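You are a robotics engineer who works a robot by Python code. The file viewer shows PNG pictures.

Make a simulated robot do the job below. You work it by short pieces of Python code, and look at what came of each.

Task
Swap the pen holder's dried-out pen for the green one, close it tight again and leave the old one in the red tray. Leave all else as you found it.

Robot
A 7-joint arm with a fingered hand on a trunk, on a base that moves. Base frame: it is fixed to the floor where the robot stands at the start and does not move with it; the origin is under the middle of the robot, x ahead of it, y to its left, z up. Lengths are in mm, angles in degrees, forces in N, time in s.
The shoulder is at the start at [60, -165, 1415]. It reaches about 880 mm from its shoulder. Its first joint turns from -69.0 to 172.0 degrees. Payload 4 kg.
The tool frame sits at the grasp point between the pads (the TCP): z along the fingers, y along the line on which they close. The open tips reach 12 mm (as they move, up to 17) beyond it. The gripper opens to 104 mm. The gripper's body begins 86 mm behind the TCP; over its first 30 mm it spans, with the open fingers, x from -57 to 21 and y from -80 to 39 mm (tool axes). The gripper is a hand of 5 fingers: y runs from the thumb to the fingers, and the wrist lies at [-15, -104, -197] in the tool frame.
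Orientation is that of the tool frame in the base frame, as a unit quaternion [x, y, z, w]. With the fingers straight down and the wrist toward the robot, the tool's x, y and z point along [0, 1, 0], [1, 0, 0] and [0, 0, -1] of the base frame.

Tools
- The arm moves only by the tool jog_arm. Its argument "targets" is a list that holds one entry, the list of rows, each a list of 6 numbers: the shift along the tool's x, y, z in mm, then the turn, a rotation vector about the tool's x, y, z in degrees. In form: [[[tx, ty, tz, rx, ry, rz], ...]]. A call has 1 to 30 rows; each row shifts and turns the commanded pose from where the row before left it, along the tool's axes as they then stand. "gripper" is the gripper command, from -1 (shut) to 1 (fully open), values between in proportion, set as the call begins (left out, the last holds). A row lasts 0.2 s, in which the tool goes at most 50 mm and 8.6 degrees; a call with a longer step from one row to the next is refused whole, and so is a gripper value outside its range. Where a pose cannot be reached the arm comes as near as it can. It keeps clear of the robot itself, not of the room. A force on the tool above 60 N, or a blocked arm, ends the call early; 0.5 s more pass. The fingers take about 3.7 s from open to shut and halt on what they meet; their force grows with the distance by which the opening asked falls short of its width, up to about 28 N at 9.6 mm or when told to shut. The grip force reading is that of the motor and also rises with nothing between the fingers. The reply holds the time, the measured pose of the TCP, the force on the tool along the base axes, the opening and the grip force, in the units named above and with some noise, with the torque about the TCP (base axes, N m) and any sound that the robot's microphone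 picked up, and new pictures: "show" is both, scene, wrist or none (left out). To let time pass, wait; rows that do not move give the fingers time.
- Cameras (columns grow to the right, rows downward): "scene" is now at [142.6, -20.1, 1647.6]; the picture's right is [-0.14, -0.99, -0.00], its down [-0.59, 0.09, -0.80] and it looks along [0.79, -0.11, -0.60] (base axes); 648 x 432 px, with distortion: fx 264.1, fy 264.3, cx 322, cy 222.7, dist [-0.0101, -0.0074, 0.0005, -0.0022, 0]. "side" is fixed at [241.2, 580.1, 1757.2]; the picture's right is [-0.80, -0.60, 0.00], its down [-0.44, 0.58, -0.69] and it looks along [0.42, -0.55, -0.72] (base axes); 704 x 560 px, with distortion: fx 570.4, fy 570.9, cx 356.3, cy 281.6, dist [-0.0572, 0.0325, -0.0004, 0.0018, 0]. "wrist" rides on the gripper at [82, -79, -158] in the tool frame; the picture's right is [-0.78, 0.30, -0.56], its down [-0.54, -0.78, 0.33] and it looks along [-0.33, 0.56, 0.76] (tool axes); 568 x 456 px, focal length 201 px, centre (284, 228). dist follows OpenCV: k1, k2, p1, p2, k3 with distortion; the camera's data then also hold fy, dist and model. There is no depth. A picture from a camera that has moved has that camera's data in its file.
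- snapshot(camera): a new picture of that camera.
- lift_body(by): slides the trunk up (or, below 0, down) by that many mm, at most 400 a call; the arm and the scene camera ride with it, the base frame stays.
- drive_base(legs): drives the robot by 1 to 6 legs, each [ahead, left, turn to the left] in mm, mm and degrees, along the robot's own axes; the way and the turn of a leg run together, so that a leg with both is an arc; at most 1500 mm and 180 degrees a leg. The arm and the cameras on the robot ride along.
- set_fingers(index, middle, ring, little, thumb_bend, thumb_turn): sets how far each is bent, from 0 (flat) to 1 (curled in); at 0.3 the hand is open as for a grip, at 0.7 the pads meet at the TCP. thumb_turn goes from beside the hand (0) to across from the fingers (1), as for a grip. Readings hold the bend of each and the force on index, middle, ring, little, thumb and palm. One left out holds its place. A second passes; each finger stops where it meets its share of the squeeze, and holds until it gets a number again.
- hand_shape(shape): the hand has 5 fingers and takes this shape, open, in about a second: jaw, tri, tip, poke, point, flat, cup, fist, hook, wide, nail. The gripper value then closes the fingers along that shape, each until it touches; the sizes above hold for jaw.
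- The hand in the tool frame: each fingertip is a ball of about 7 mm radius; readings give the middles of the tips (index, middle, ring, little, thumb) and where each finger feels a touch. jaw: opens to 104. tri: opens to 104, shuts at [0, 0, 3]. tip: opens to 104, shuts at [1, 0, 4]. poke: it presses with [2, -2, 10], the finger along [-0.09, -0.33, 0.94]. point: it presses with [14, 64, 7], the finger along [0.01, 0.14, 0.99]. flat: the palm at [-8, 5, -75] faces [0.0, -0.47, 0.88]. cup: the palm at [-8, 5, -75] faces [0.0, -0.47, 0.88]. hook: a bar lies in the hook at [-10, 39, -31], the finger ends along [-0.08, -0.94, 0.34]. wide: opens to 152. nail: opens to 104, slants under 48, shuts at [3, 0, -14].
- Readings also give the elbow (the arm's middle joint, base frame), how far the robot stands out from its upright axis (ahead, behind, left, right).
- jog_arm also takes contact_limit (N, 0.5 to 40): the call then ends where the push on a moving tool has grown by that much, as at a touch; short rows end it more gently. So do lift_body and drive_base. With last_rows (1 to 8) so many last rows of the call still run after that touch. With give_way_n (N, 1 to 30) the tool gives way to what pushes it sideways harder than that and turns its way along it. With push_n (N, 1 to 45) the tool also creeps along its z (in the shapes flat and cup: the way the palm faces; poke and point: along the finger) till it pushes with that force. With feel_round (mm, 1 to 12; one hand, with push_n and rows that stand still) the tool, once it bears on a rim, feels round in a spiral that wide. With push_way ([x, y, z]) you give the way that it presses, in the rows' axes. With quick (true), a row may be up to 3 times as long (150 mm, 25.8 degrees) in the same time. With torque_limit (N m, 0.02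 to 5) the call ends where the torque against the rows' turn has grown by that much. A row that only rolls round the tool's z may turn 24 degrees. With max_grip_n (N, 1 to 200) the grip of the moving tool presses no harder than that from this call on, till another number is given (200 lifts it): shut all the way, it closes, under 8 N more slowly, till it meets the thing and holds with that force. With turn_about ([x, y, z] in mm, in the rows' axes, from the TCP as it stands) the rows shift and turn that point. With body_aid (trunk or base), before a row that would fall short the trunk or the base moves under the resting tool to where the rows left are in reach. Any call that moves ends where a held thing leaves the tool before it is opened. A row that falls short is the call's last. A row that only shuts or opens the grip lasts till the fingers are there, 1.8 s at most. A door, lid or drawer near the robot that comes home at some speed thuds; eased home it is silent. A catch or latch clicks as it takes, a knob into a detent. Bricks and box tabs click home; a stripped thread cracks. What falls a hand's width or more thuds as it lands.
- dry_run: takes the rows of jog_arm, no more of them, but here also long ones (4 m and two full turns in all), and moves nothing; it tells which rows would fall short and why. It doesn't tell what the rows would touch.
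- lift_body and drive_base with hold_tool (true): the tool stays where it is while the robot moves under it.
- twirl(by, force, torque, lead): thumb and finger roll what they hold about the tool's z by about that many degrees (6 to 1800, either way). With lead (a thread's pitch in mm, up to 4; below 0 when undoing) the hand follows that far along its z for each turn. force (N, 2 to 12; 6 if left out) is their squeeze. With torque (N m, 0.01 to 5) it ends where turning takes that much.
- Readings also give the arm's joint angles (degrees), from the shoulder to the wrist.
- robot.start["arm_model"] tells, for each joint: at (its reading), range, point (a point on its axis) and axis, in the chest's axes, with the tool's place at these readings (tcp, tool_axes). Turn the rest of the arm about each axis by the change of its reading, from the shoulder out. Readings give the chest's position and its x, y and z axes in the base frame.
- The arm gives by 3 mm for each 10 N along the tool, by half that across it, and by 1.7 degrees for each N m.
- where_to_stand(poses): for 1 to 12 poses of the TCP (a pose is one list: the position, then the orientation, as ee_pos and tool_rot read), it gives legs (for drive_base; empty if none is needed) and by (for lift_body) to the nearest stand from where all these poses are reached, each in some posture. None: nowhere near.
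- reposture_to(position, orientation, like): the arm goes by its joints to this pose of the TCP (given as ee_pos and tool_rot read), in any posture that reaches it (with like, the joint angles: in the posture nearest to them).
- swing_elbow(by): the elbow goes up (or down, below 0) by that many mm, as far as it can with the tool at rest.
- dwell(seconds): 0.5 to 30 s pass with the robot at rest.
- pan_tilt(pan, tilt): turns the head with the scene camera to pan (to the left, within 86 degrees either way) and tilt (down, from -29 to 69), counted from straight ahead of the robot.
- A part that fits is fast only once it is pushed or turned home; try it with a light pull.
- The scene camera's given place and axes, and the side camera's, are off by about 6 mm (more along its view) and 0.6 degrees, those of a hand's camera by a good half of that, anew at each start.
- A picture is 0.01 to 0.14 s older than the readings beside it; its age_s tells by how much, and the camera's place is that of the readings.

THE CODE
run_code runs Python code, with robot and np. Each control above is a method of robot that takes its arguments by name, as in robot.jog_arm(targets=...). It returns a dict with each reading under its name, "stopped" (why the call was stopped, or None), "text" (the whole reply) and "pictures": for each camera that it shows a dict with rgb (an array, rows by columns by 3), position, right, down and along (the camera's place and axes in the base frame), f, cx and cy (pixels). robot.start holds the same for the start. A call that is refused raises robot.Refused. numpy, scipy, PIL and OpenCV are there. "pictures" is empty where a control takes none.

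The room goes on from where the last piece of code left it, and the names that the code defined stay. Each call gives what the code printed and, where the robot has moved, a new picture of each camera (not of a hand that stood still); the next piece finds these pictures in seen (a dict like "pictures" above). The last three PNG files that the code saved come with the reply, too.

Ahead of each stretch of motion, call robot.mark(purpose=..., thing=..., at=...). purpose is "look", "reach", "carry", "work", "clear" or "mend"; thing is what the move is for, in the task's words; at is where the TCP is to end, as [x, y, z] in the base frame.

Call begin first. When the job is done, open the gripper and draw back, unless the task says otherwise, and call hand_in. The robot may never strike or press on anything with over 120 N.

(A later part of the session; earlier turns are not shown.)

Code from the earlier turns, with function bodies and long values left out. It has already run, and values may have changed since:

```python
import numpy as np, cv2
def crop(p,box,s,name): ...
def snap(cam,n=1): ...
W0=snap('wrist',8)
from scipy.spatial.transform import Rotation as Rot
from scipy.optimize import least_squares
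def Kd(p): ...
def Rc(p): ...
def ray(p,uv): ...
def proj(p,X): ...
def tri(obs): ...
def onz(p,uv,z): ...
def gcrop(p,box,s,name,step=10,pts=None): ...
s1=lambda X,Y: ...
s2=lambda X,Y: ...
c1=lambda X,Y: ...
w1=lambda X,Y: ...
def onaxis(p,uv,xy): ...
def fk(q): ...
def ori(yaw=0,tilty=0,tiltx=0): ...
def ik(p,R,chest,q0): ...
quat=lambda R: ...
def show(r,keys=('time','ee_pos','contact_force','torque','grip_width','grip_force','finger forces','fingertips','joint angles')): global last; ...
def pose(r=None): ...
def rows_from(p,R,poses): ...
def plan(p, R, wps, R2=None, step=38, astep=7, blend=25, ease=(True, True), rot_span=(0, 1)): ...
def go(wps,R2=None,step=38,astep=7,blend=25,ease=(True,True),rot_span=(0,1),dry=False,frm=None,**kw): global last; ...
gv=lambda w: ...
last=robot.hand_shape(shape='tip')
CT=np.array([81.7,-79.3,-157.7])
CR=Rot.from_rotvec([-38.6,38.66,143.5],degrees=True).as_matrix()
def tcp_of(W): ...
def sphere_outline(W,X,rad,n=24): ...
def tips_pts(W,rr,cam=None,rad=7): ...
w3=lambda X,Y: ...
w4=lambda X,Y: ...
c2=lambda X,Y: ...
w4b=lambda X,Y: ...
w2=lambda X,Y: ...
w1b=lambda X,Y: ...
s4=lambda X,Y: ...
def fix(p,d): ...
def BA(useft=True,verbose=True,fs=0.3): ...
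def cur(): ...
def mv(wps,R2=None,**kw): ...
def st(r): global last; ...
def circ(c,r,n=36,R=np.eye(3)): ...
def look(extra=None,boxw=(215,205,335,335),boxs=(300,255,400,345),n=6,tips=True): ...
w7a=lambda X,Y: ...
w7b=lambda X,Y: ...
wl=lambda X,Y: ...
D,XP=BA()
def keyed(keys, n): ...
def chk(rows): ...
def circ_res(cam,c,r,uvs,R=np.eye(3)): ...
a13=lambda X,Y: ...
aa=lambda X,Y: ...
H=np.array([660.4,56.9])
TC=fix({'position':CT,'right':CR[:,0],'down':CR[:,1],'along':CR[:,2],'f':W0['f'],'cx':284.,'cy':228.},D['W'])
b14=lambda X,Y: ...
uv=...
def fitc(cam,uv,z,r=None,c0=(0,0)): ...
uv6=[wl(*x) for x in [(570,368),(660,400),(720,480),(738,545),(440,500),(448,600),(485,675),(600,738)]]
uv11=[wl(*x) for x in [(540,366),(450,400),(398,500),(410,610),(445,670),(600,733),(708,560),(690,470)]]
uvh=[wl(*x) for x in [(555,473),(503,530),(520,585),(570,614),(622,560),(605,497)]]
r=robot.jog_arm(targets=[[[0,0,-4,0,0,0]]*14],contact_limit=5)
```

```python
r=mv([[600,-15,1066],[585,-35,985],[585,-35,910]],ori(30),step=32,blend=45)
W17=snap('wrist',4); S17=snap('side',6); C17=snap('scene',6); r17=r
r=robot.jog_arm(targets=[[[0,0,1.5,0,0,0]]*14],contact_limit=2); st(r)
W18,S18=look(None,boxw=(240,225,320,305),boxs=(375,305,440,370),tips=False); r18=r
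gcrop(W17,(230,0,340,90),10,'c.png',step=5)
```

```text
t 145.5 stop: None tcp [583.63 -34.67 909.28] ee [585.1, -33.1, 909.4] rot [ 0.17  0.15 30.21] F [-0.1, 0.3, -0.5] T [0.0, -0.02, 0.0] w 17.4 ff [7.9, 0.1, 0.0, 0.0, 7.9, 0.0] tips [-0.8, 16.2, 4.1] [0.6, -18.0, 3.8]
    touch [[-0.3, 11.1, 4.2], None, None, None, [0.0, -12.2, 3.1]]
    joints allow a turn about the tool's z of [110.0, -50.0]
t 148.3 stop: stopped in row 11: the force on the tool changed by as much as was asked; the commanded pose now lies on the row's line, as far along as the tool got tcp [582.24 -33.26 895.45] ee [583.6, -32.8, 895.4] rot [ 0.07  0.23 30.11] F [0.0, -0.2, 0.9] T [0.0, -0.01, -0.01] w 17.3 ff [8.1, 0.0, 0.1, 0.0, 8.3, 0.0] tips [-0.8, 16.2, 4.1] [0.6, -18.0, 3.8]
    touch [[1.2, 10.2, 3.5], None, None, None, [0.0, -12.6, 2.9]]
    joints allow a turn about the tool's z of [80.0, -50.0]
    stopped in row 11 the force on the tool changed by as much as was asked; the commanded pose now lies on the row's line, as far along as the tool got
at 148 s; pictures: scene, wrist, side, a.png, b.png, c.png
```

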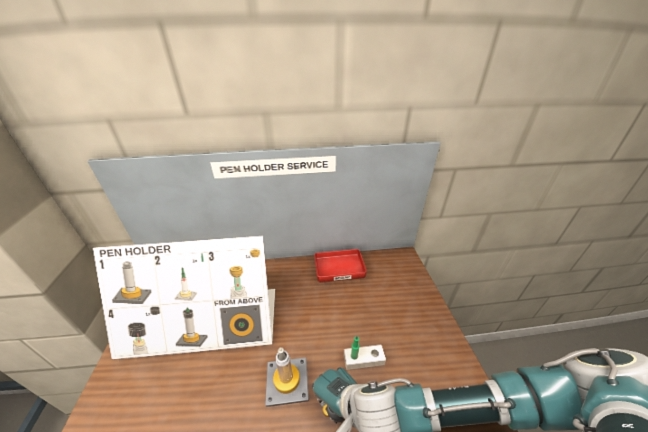

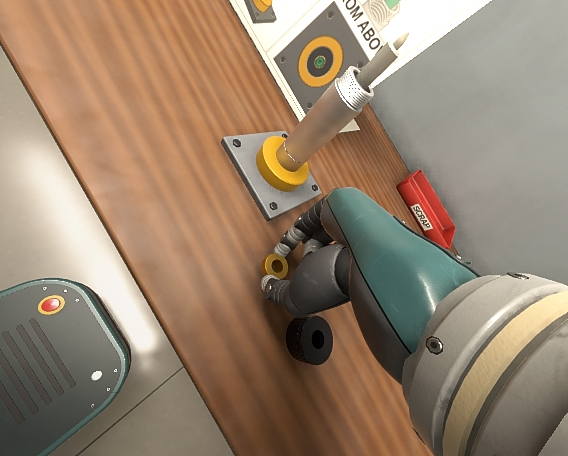

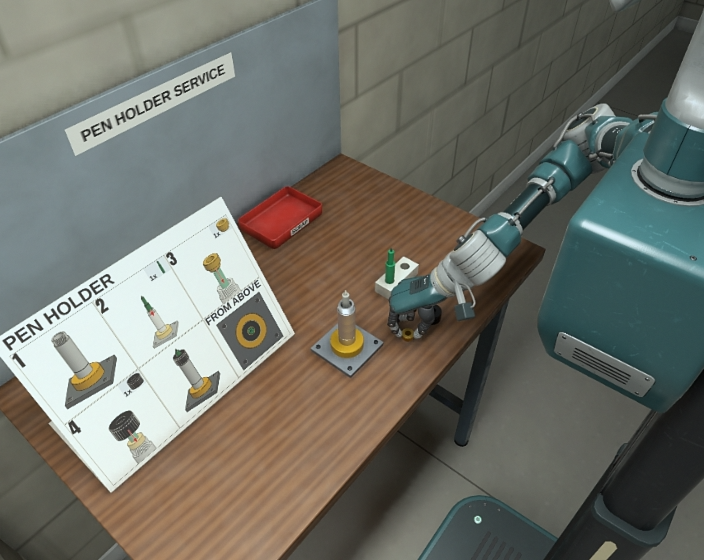

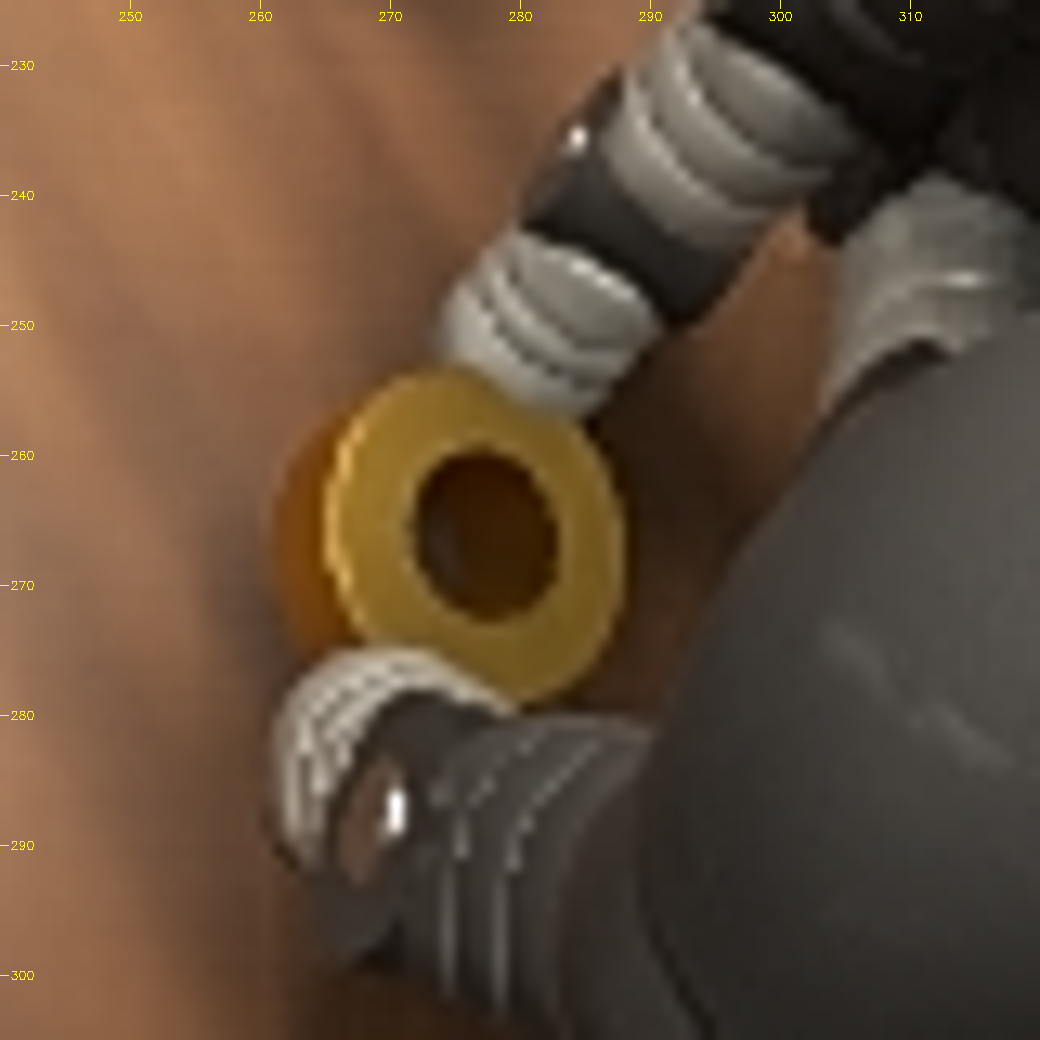

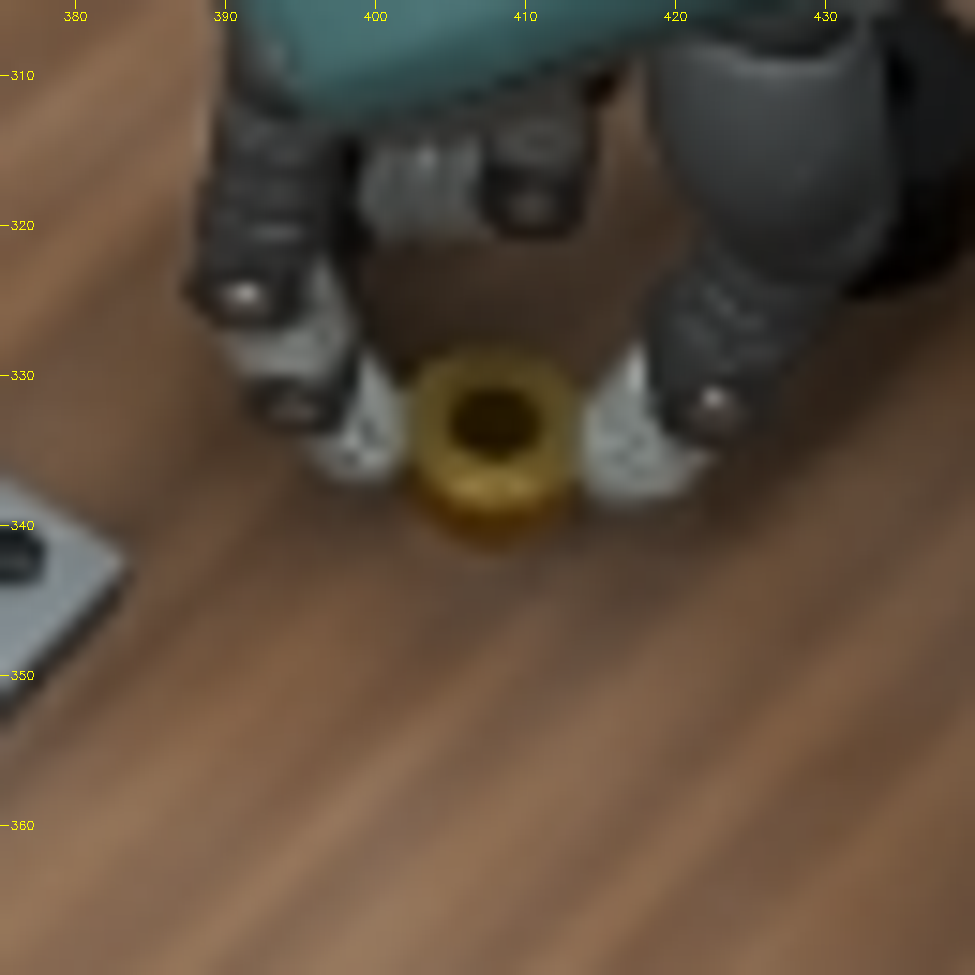

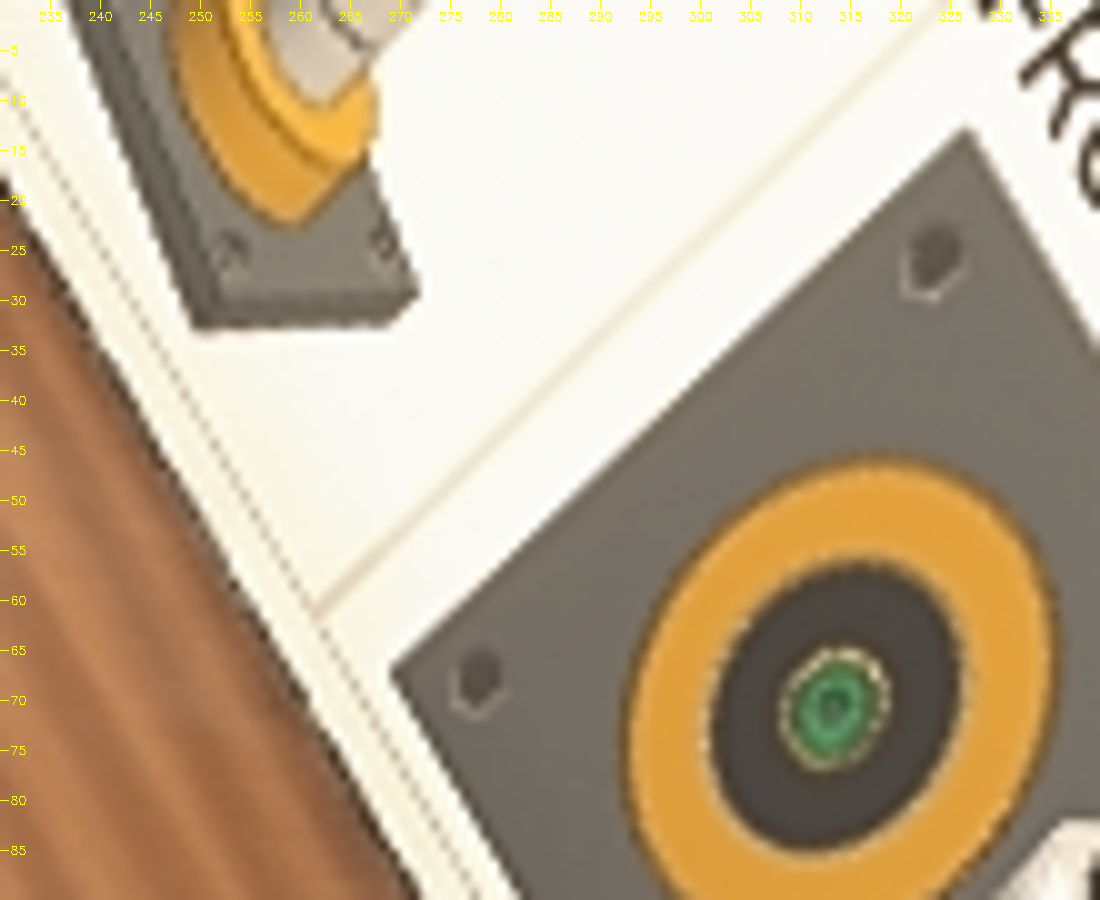

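```python
COL=np.array([583.0,-33.0])
robot.mark(purpose='clear',thing="pen holder's brass ring",at=[583,-33,950])
r=robot.jog_arm(targets=[[[0]*6]],gripper=gv(32)); st(r)
W19=snap('wrist',6); r19=r
def cur():
    p,R=tcp_of(robot.snapshot(camera='wrist')['pictures']['wrist']); p2,R2=pose(last)
    return (p+p2)/2,Rot.from_matrix([R,R2]).mean().as_matrix()
robot.mark(purpose='reach',thing="dried-out pen",at=[661,57,1026])
p,R=cur()
r=mv([[p[0],p[1],985],[615,5,1066],[660.6,57.2,1068],[660.6,57.2,1026]],ori(30),step=30,blend=22)
W20,S20=look(circ([*H,1031.3],6,16),boxw=(240,225,320,305),boxs=(320,275,375,325)); r20=r
```

```text
t 150.0 stop: None tcp [582.25 -33.11 895.05] ee [583.7, -32.7, 895.0] rot [ 0.08  0.22 30.13] F [0.6, -0.4, 0.4] T [0.01, -0.01, -0.02] w 29.7 ff [0.0, 0.0, 0.1, 0.0, 0.0, 0.0] tips [-0.5, 23.5, 5.4] [0.4, -23.8, 3.0]
    mean force [-0.14, -0.01, 0.26]
    joints allow a turn about the tool's z of [80.0, -50.0]
t 152.8 stop: None tcp [ 659.53   56.43 1026.21] ee [659.6, 57.6, 1026.1] rot [-0.01 -0.19 29.69] F [0.0, 0.6, -0.1] T [0.01, 0.0, 0.03] w 29.7 ff [0.0, 0.0, 0.0, 0.1, 0.0, 0.0] tips [-0.5, 23.5, 5.4] [0.4, -23.8, 3.0]
    joints allow a turn about the tool's z of [110.0, -220.0]
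at 153 s; pictures: scene, wrist, side, a.png, b.png
```

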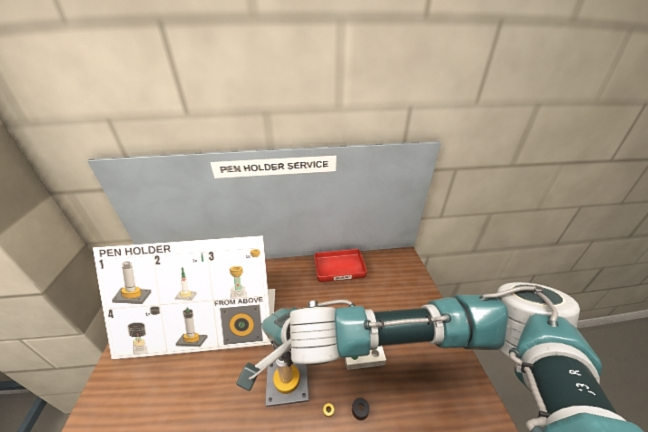

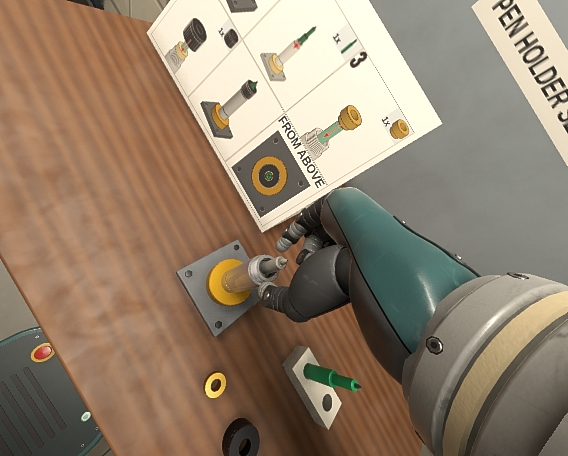

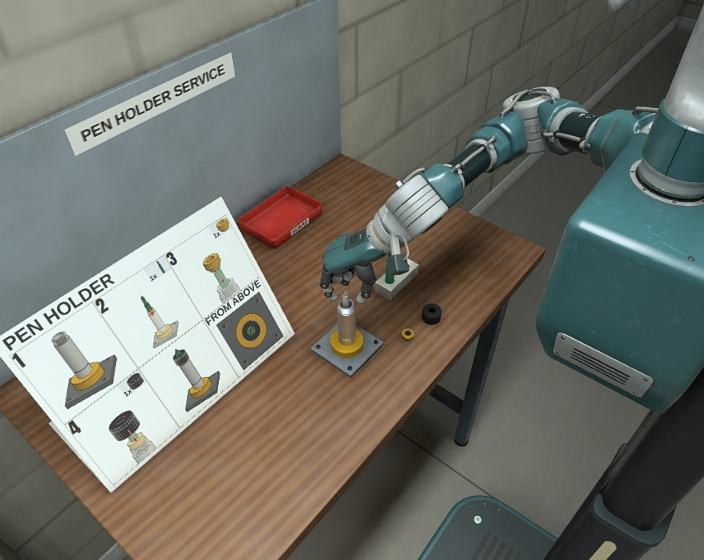

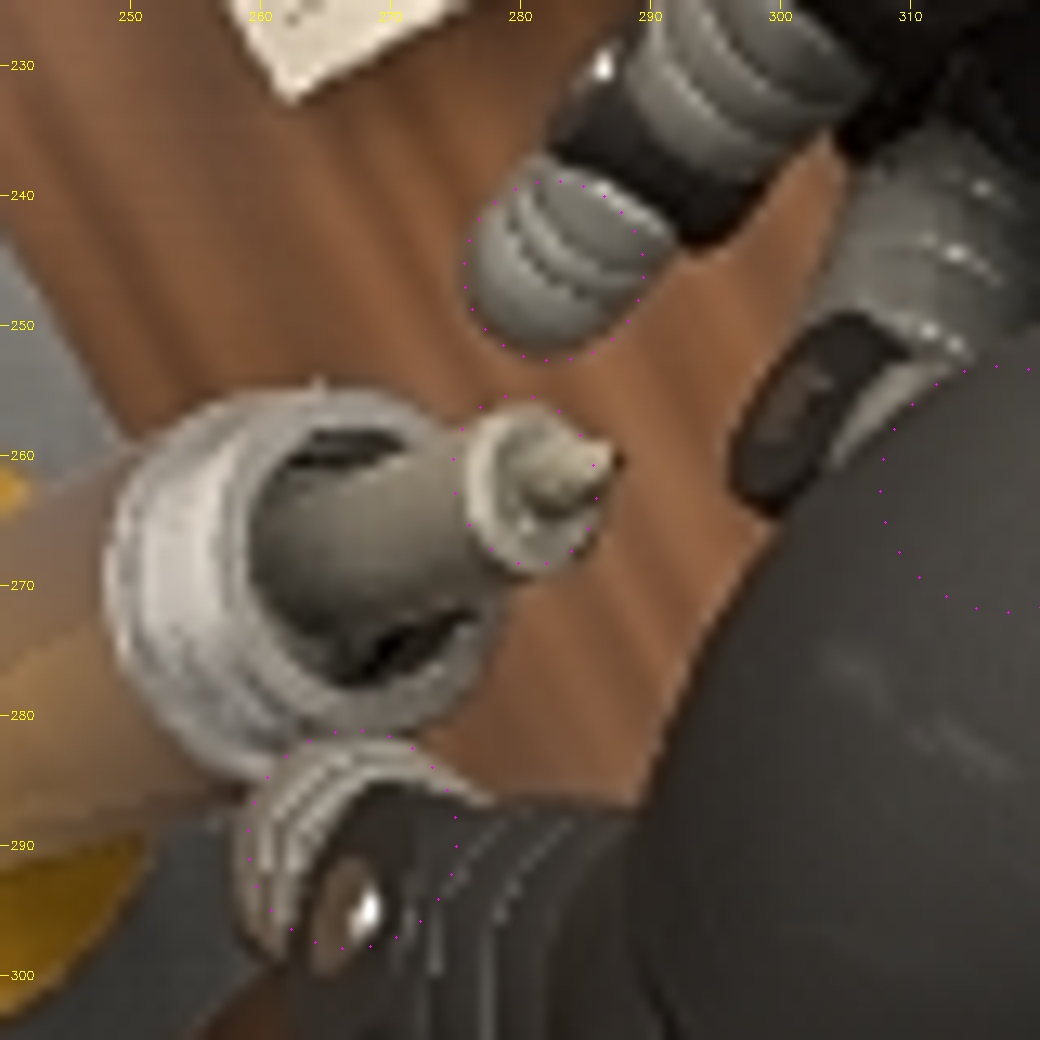

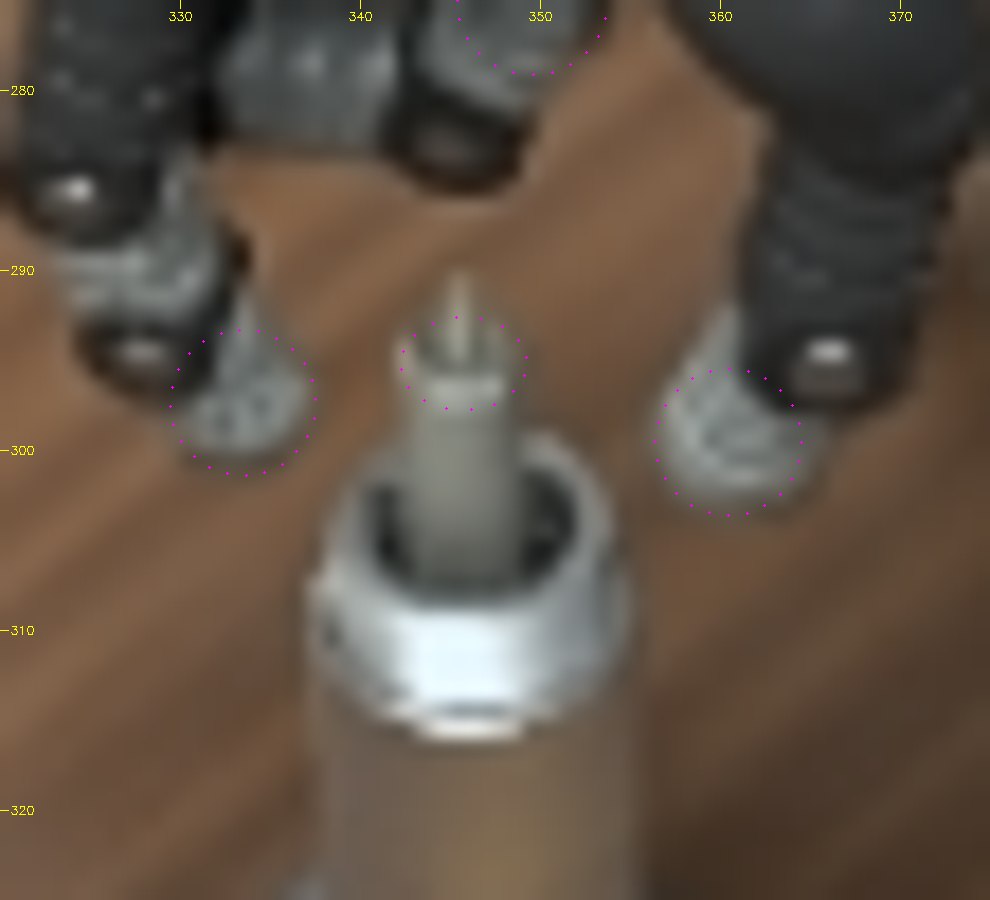

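```python
uv=[b14(*x) for x in [(530,402),(480,430),(465,490),(490,550),(540,574),(590,545),(575,415)]]
c,e=fitc(TC,uv,-5.2); print('neck',c,e)
uv=[b14(*x) for x in [(350,425),(290,450),(252,510),(252,590),(295,660),(365,686),(440,660),(478,610),(400,432)]]
print('bore',fitc(TC,uv,17.8))
if abs(c[0])<1.3:
    r=robot.jog_arm(targets=[[[float(c[0])*.7,float(c[1])*.5,0,0,0,0],[0]*6,[0]*6]],gripper=-1,max_grip_n=9); st(r)
    W21,S21=look(None,boxw=(240,225,320,305),boxs=(320,275,375,325),tips=False); r21=r
```

```text
neck [0.01 1.53 6.05] 0.3584058610982721
bore (array([ 0.37,  0.66, 10.17]), np.float64(0.3217222380015167))
t 154.9 stop: None tcp [ 661.57   57.52 1026.1 ] ee [661.6, 57.9, 1026.2] rot [ 0.04 -0.38 29.69] F [2.1, 1.2, 0.4] T [0.01, -0.03, 0.0] w 5.3 ff [10.0, 0.0, 0.0, 0.0, 7.6, 0.0] tips [0.7, 8.9, 5.3] [0.1, -12.5, 3.2]
    mean force [1.64, 0.85, -0.08]
    touch [[1.2, 3.7, 4.6], None, None, None, [0.7, -6.8, 1.8]]
    joints allow a turn about the tool's z of [110.0, -220.0]
at 155 s; pictures: scene, wrist, side, a.png, b.png
```

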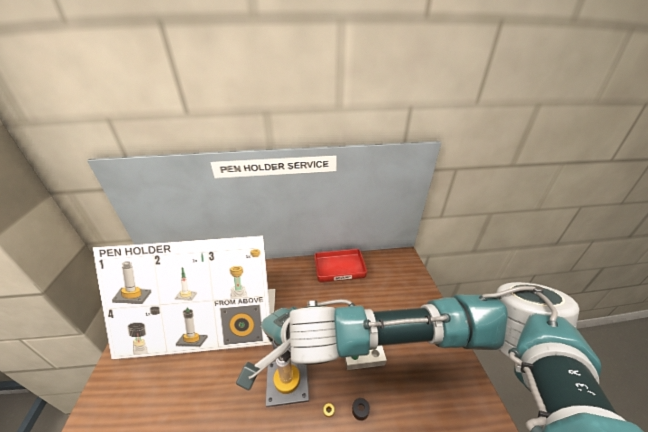

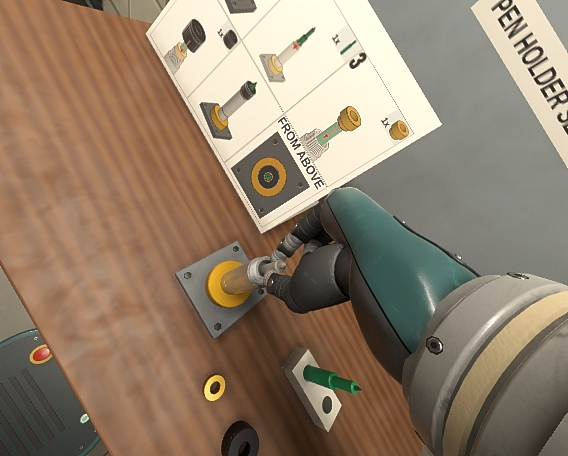

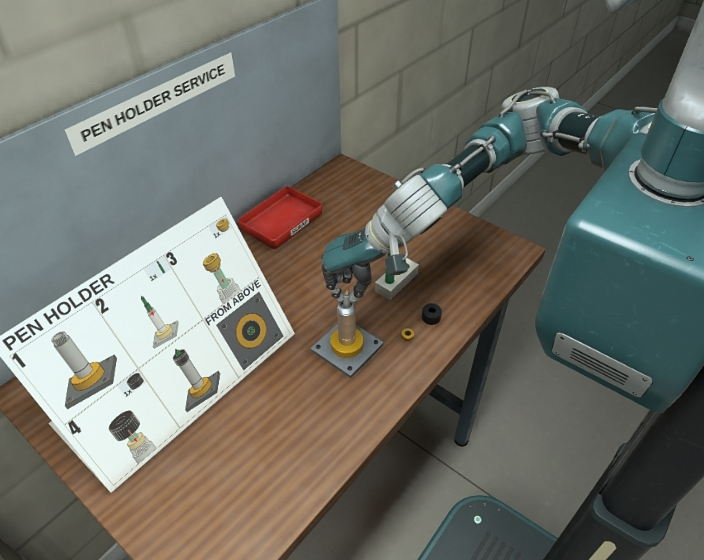

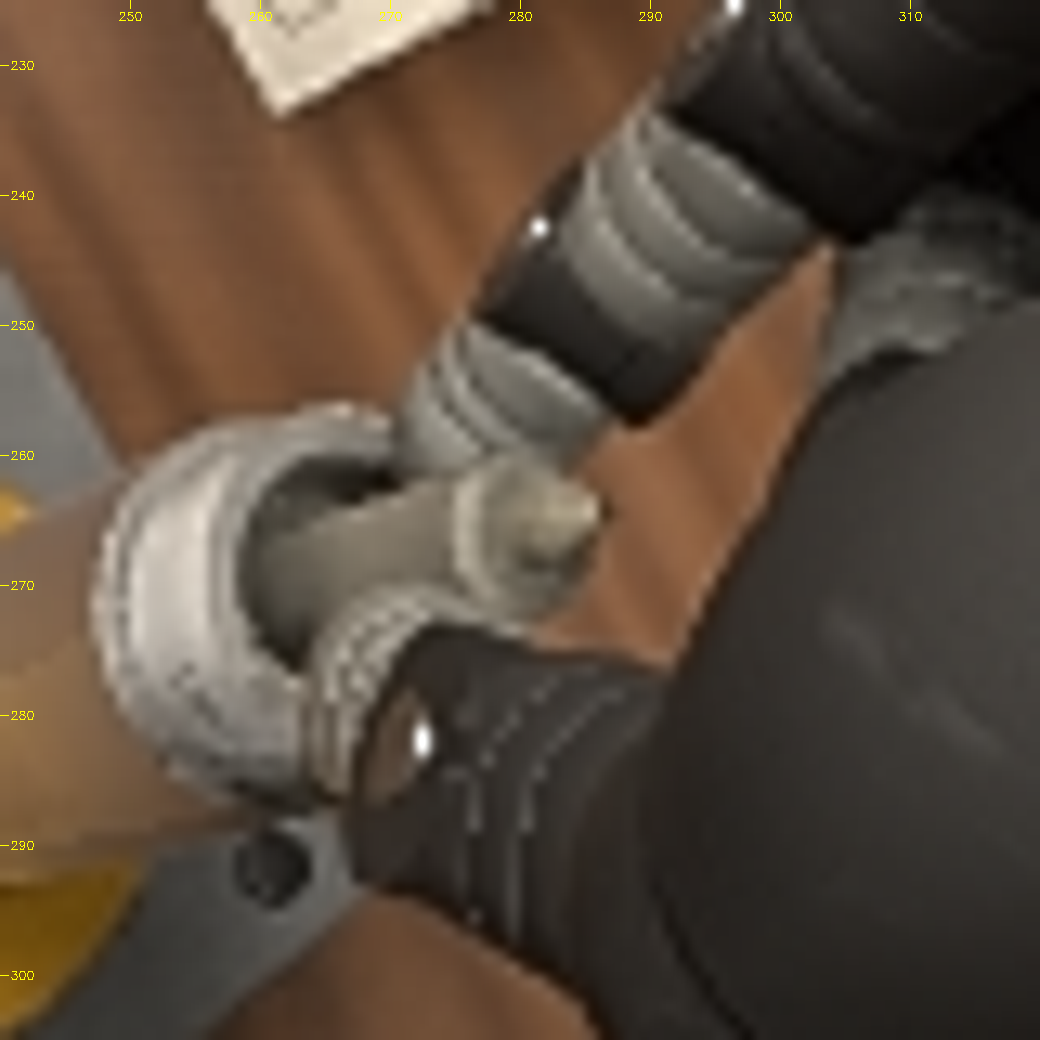

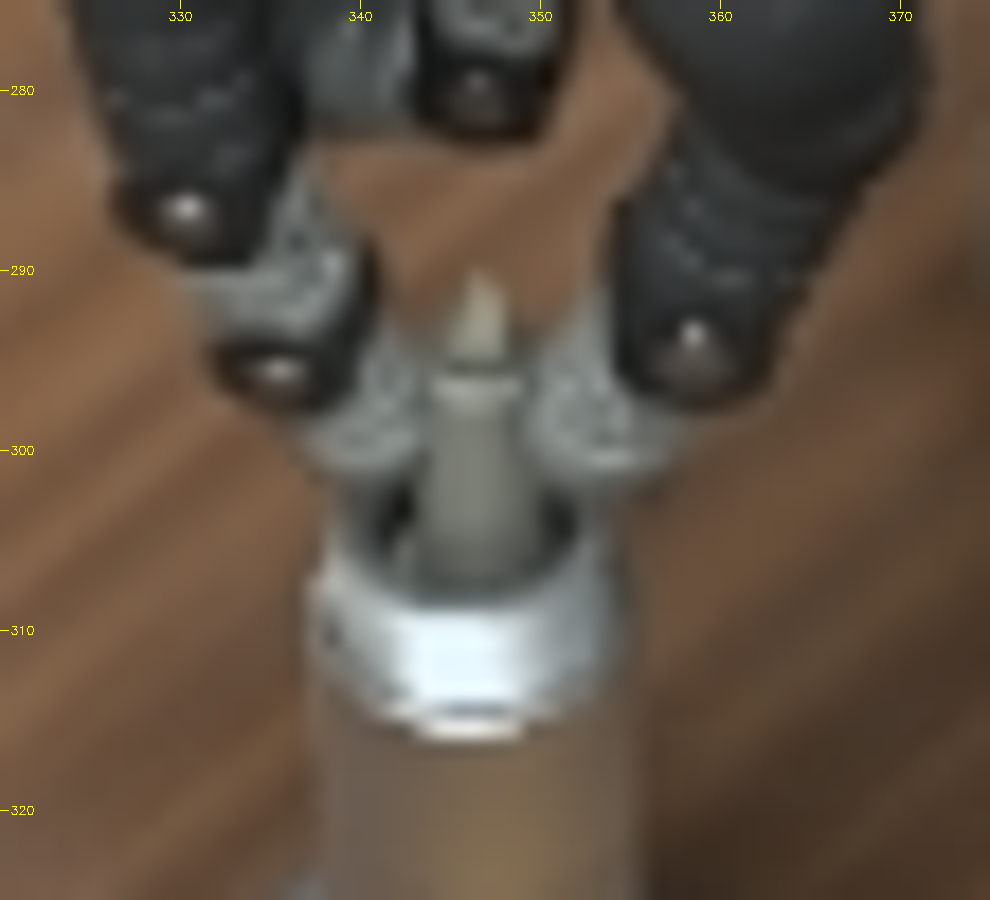

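```python
robot.mark(purpose='carry',thing="dried-out pen",at=[995,-180,915])
r=robot.jog_arm(targets=[[[0,-0.8,-3,0,0,0]]*2+[[0,0,-5,0,0,0]]*19],contact_limit=6); st(r)
W22,S22=look(None,boxw=(205,225,315,315),boxs=(305,225,390,325),tips=False); r22=r
```

```text
t 157.5 stop: stopped in row 11: the force on the tool changed by as much as was asked; the commanded pose now lies on the row's line, as far along as the tool got tcp [ 659.8    56.84 1066.2 ] ee [659.3, 57.3, 1066.6] rot [ 0.04 -0.38 29.69] F [2.8, 1.0, 2.1] T [0.01, 0.0, -0.01] w 3.4 ff [11.0, 0.0, 0.0, 0.0, 8.3, 0.0] tips [2.2, 9.4, 5.4] [-0.5, -11.9, 3.1]
    touch [[1.9, 4.9, 5.3], None, None, None, [-0.2, -6.7, 2.4]]
    joints allow a turn about the tool's z of [110.0, -220.0]
    stopped in row 11 the force on the tool changed by as much as was asked; the commanded pose now lies on the row's line, as far along as the tool got
at 158 s; pictures: scene, wrist, side, a.png, b.png
```

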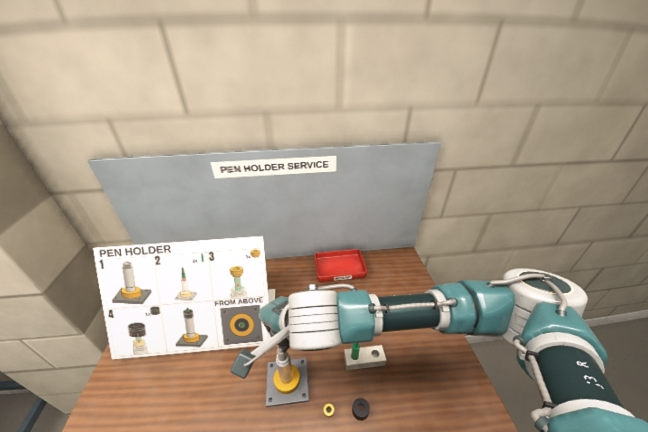

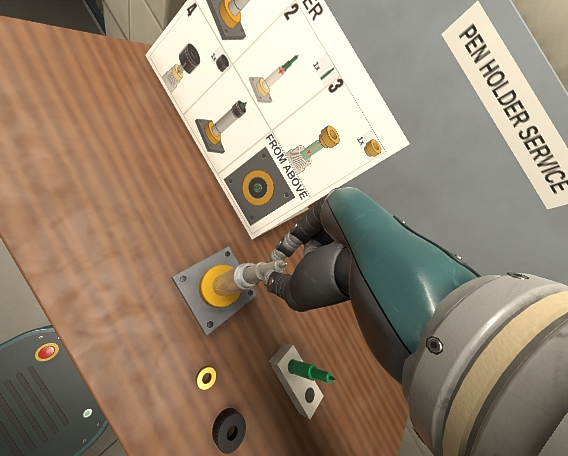

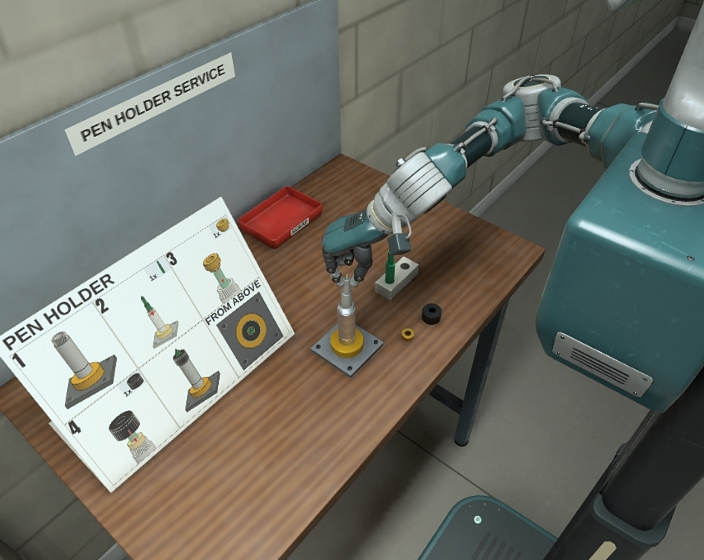

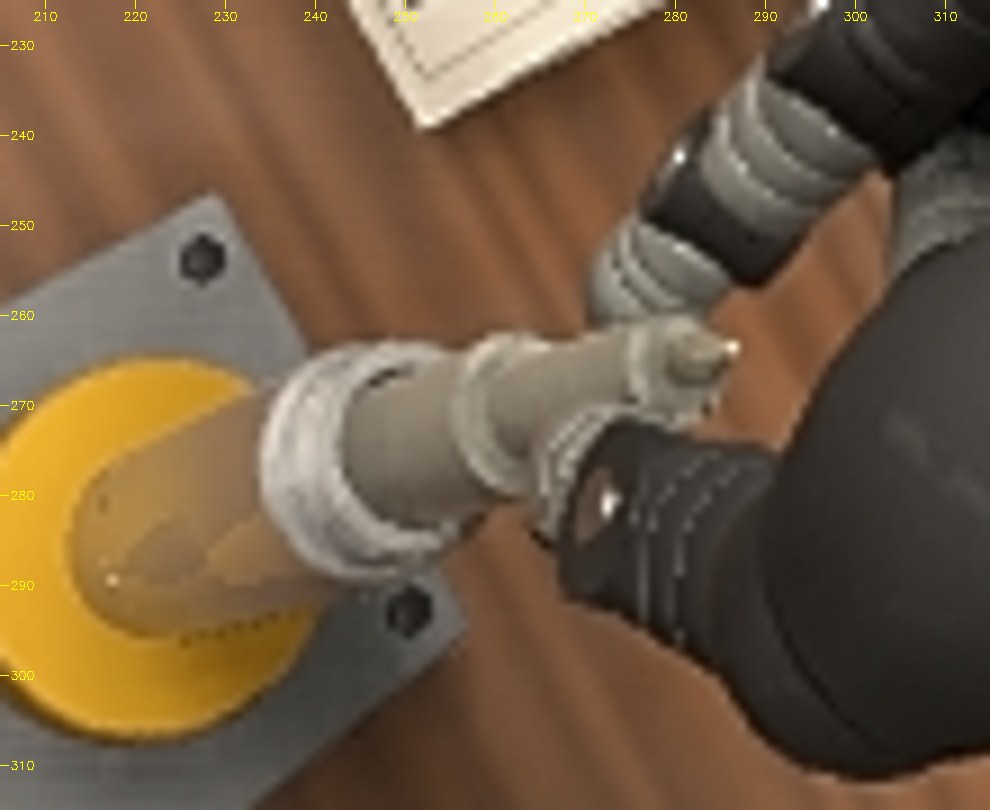

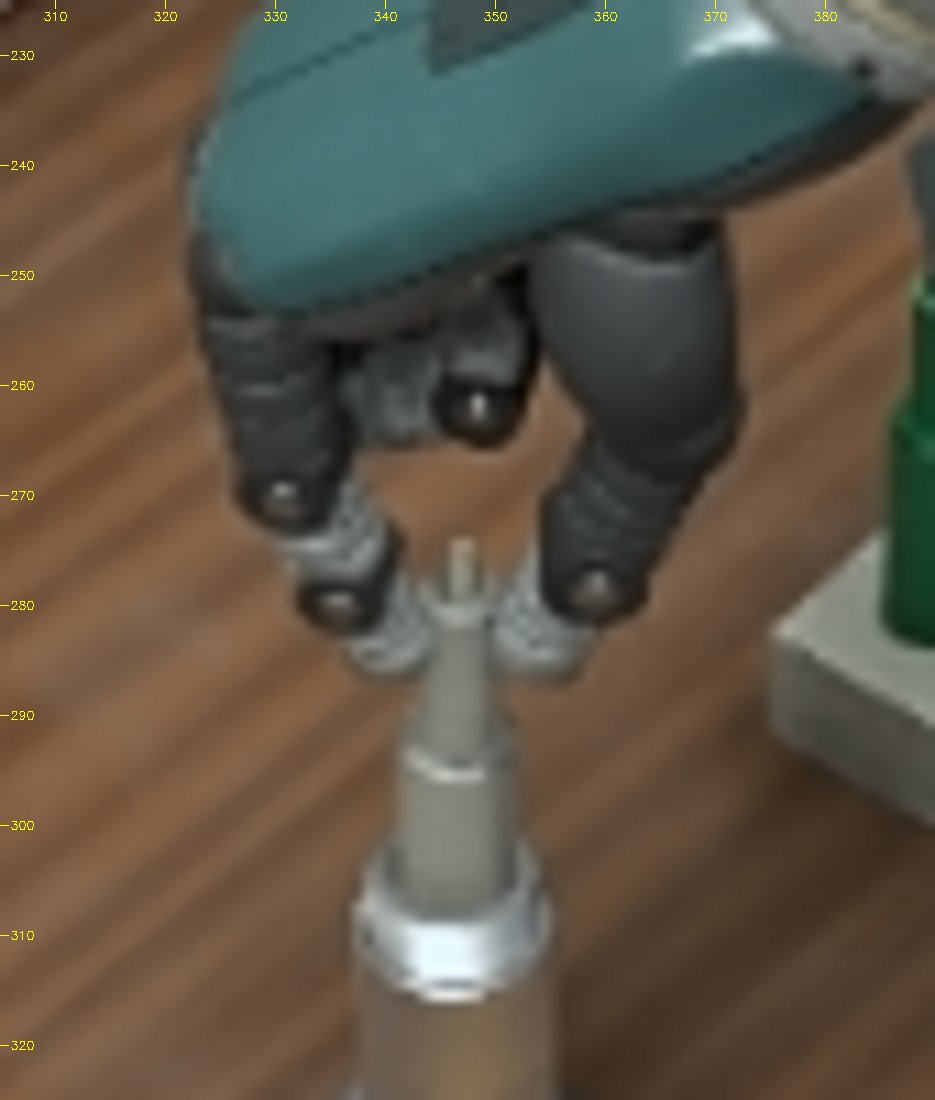

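```python
r=robot.jog_arm(targets=[[[0,2.0,0,0,0,0],[0]*6,[0]*6]]); st(r)
if np.linalg.norm(r['mean force'][:2])<1.3:
    r=robot.jog_arm(targets=[[[0,0,-4,0,0,0]]*15],contact_limit=6); st(r)
W22,S22=look(None,boxw=(205,225,315,315),boxs=(305,225,390,325),tips=False); r22=r
```

```text
t 158.2 stop: None tcp [ 660.33   56.4  1065.9 ] ee [660.5, 56.8, 1066.1] rot [-0.06 -0.37 29.71] F [1.0, 0.1, 2.0] T [0.0, -0.03, -0.01] w 4.7 ff [10.2, 0.1, 0.0, 0.0, 8.1, 0.1] tips [2.2, 9.4, 5.4] [0.2, -13.4, 3.0]
    mean force [1.53, 0.95, 1.28]
    touch [[0.9, 4.4, 4.9], None, None, None, [1.2, -7.4, 2.7]]
    joints allow a turn about the tool's z of [110.0, -220.0]
at 158 s; pictures: scene, wrist, side, a.png, b.png
```

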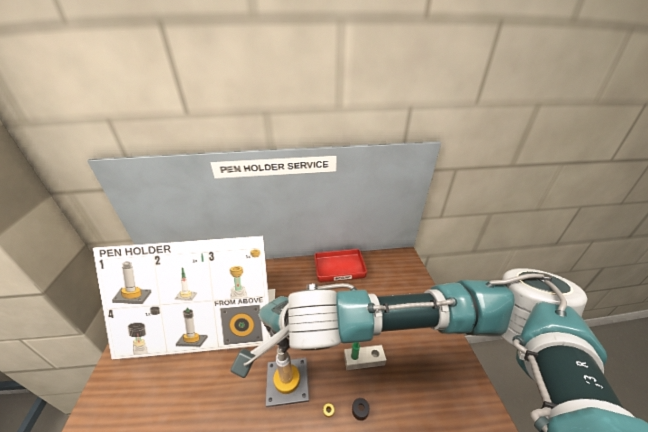

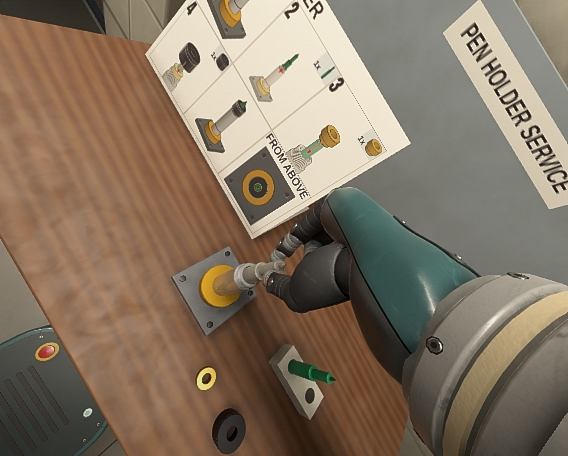

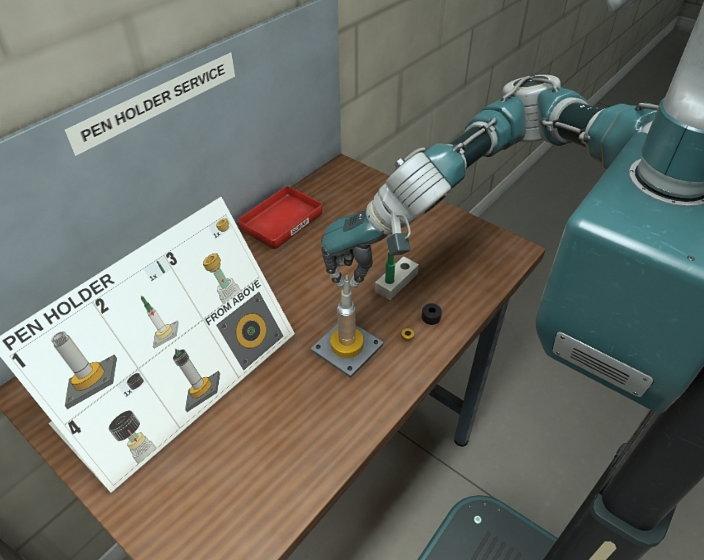

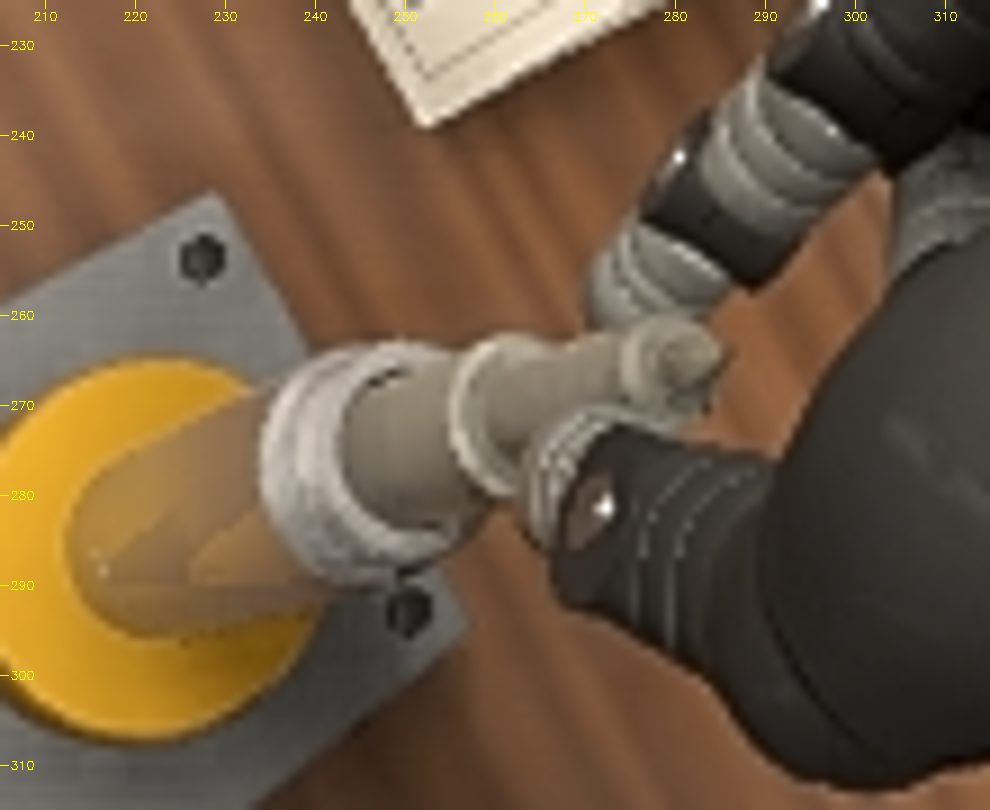

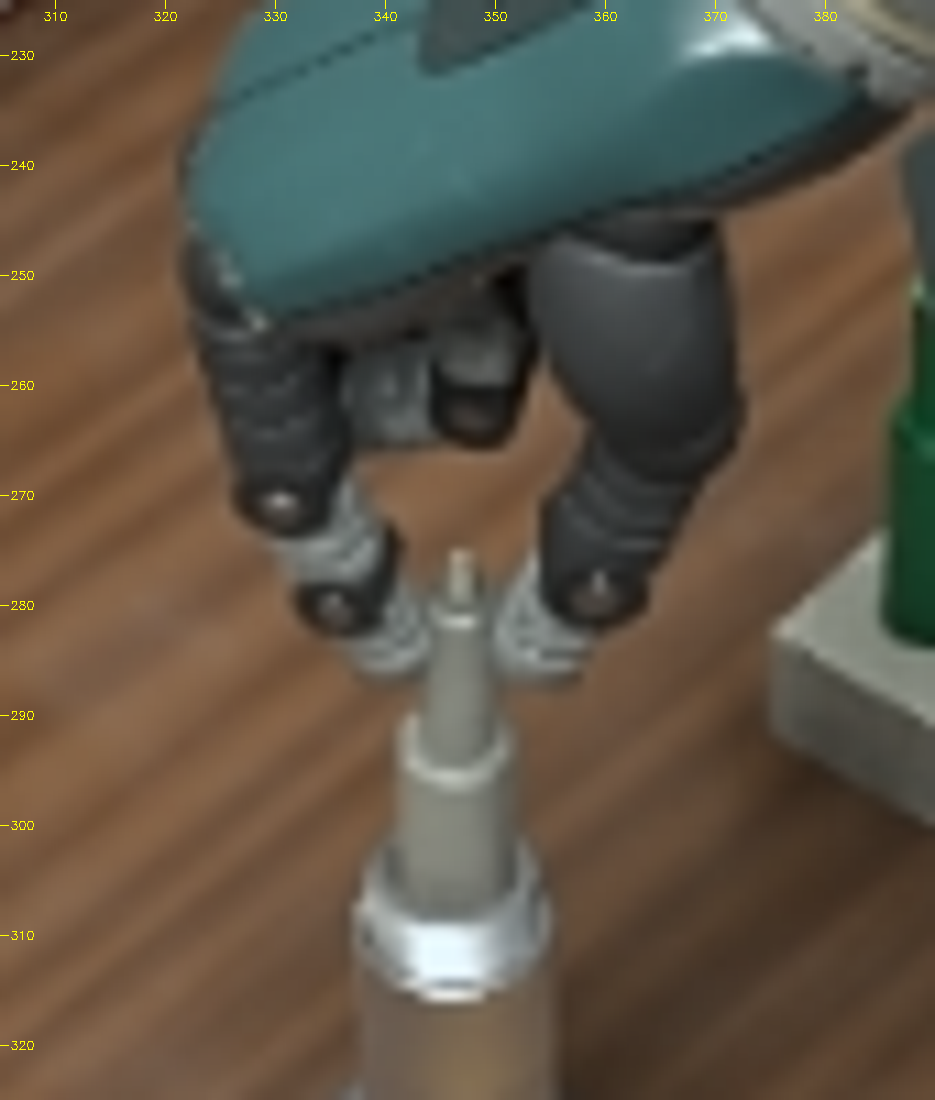

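```python
r=robot.jog_arm(targets=[[[0.3,1.8,-1,0,0,0],[0]*6,[0]*6]]); st(r)
if np.linalg.norm(r['mean force'][:2])<1.2:
    r=robot.jog_arm(targets=[[[0,0,-4,0,0,0]]*15],contact_limit=6); st(r)
W22,S22=look(None,boxw=(205,225,315,315),boxs=(305,225,390,325),tips=False); r22=r
```

```text
t 158.9 stop: None tcp [ 661.68   57.55 1065.94] ee [661.5, 57.8, 1066.0] rot [-0.07 -0.25 29.78] F [-0.5, 0.7, -0.8] T [0.01, -0.01, 0.0] w 5.1 ff [9.0, 0.0, 0.0, 0.0, 8.9, 0.1] tips [2.1, 7.9, 4.6] [1.0, -14.0, 3.1]
    mean force [0.28, 0.09, 0.06]
    touch [[0.5, 4.0, 5.5], None, None, None, [0.9, -7.8, 2.6]]
    joints allow a turn about the tool's z of [110.0, -220.0]
t 162.8 stop: None tcp [ 662.95   58.62 1126.79] ee [663.5, 59.4, 1126.7] rot [-0.   -0.27 29.69] F [-0.4, -0.6, -0.2] T [0.0, -0.02, -0.05] w 5.1 ff [9.0, 0.1, 0.0, 0.1, 9.1, 0.0] tips [2.1, 7.9, 4.6] [1.0, -14.0, 3.1]
    touch [[0.6, 4.2, 4.8], None, None, None, [1.0, -7.8, 3.3]]
    joints allow a turn about the tool's z of [110.0, -220.0]
at 163 s; pictures: scene, wrist, side, a.png, b.png
```

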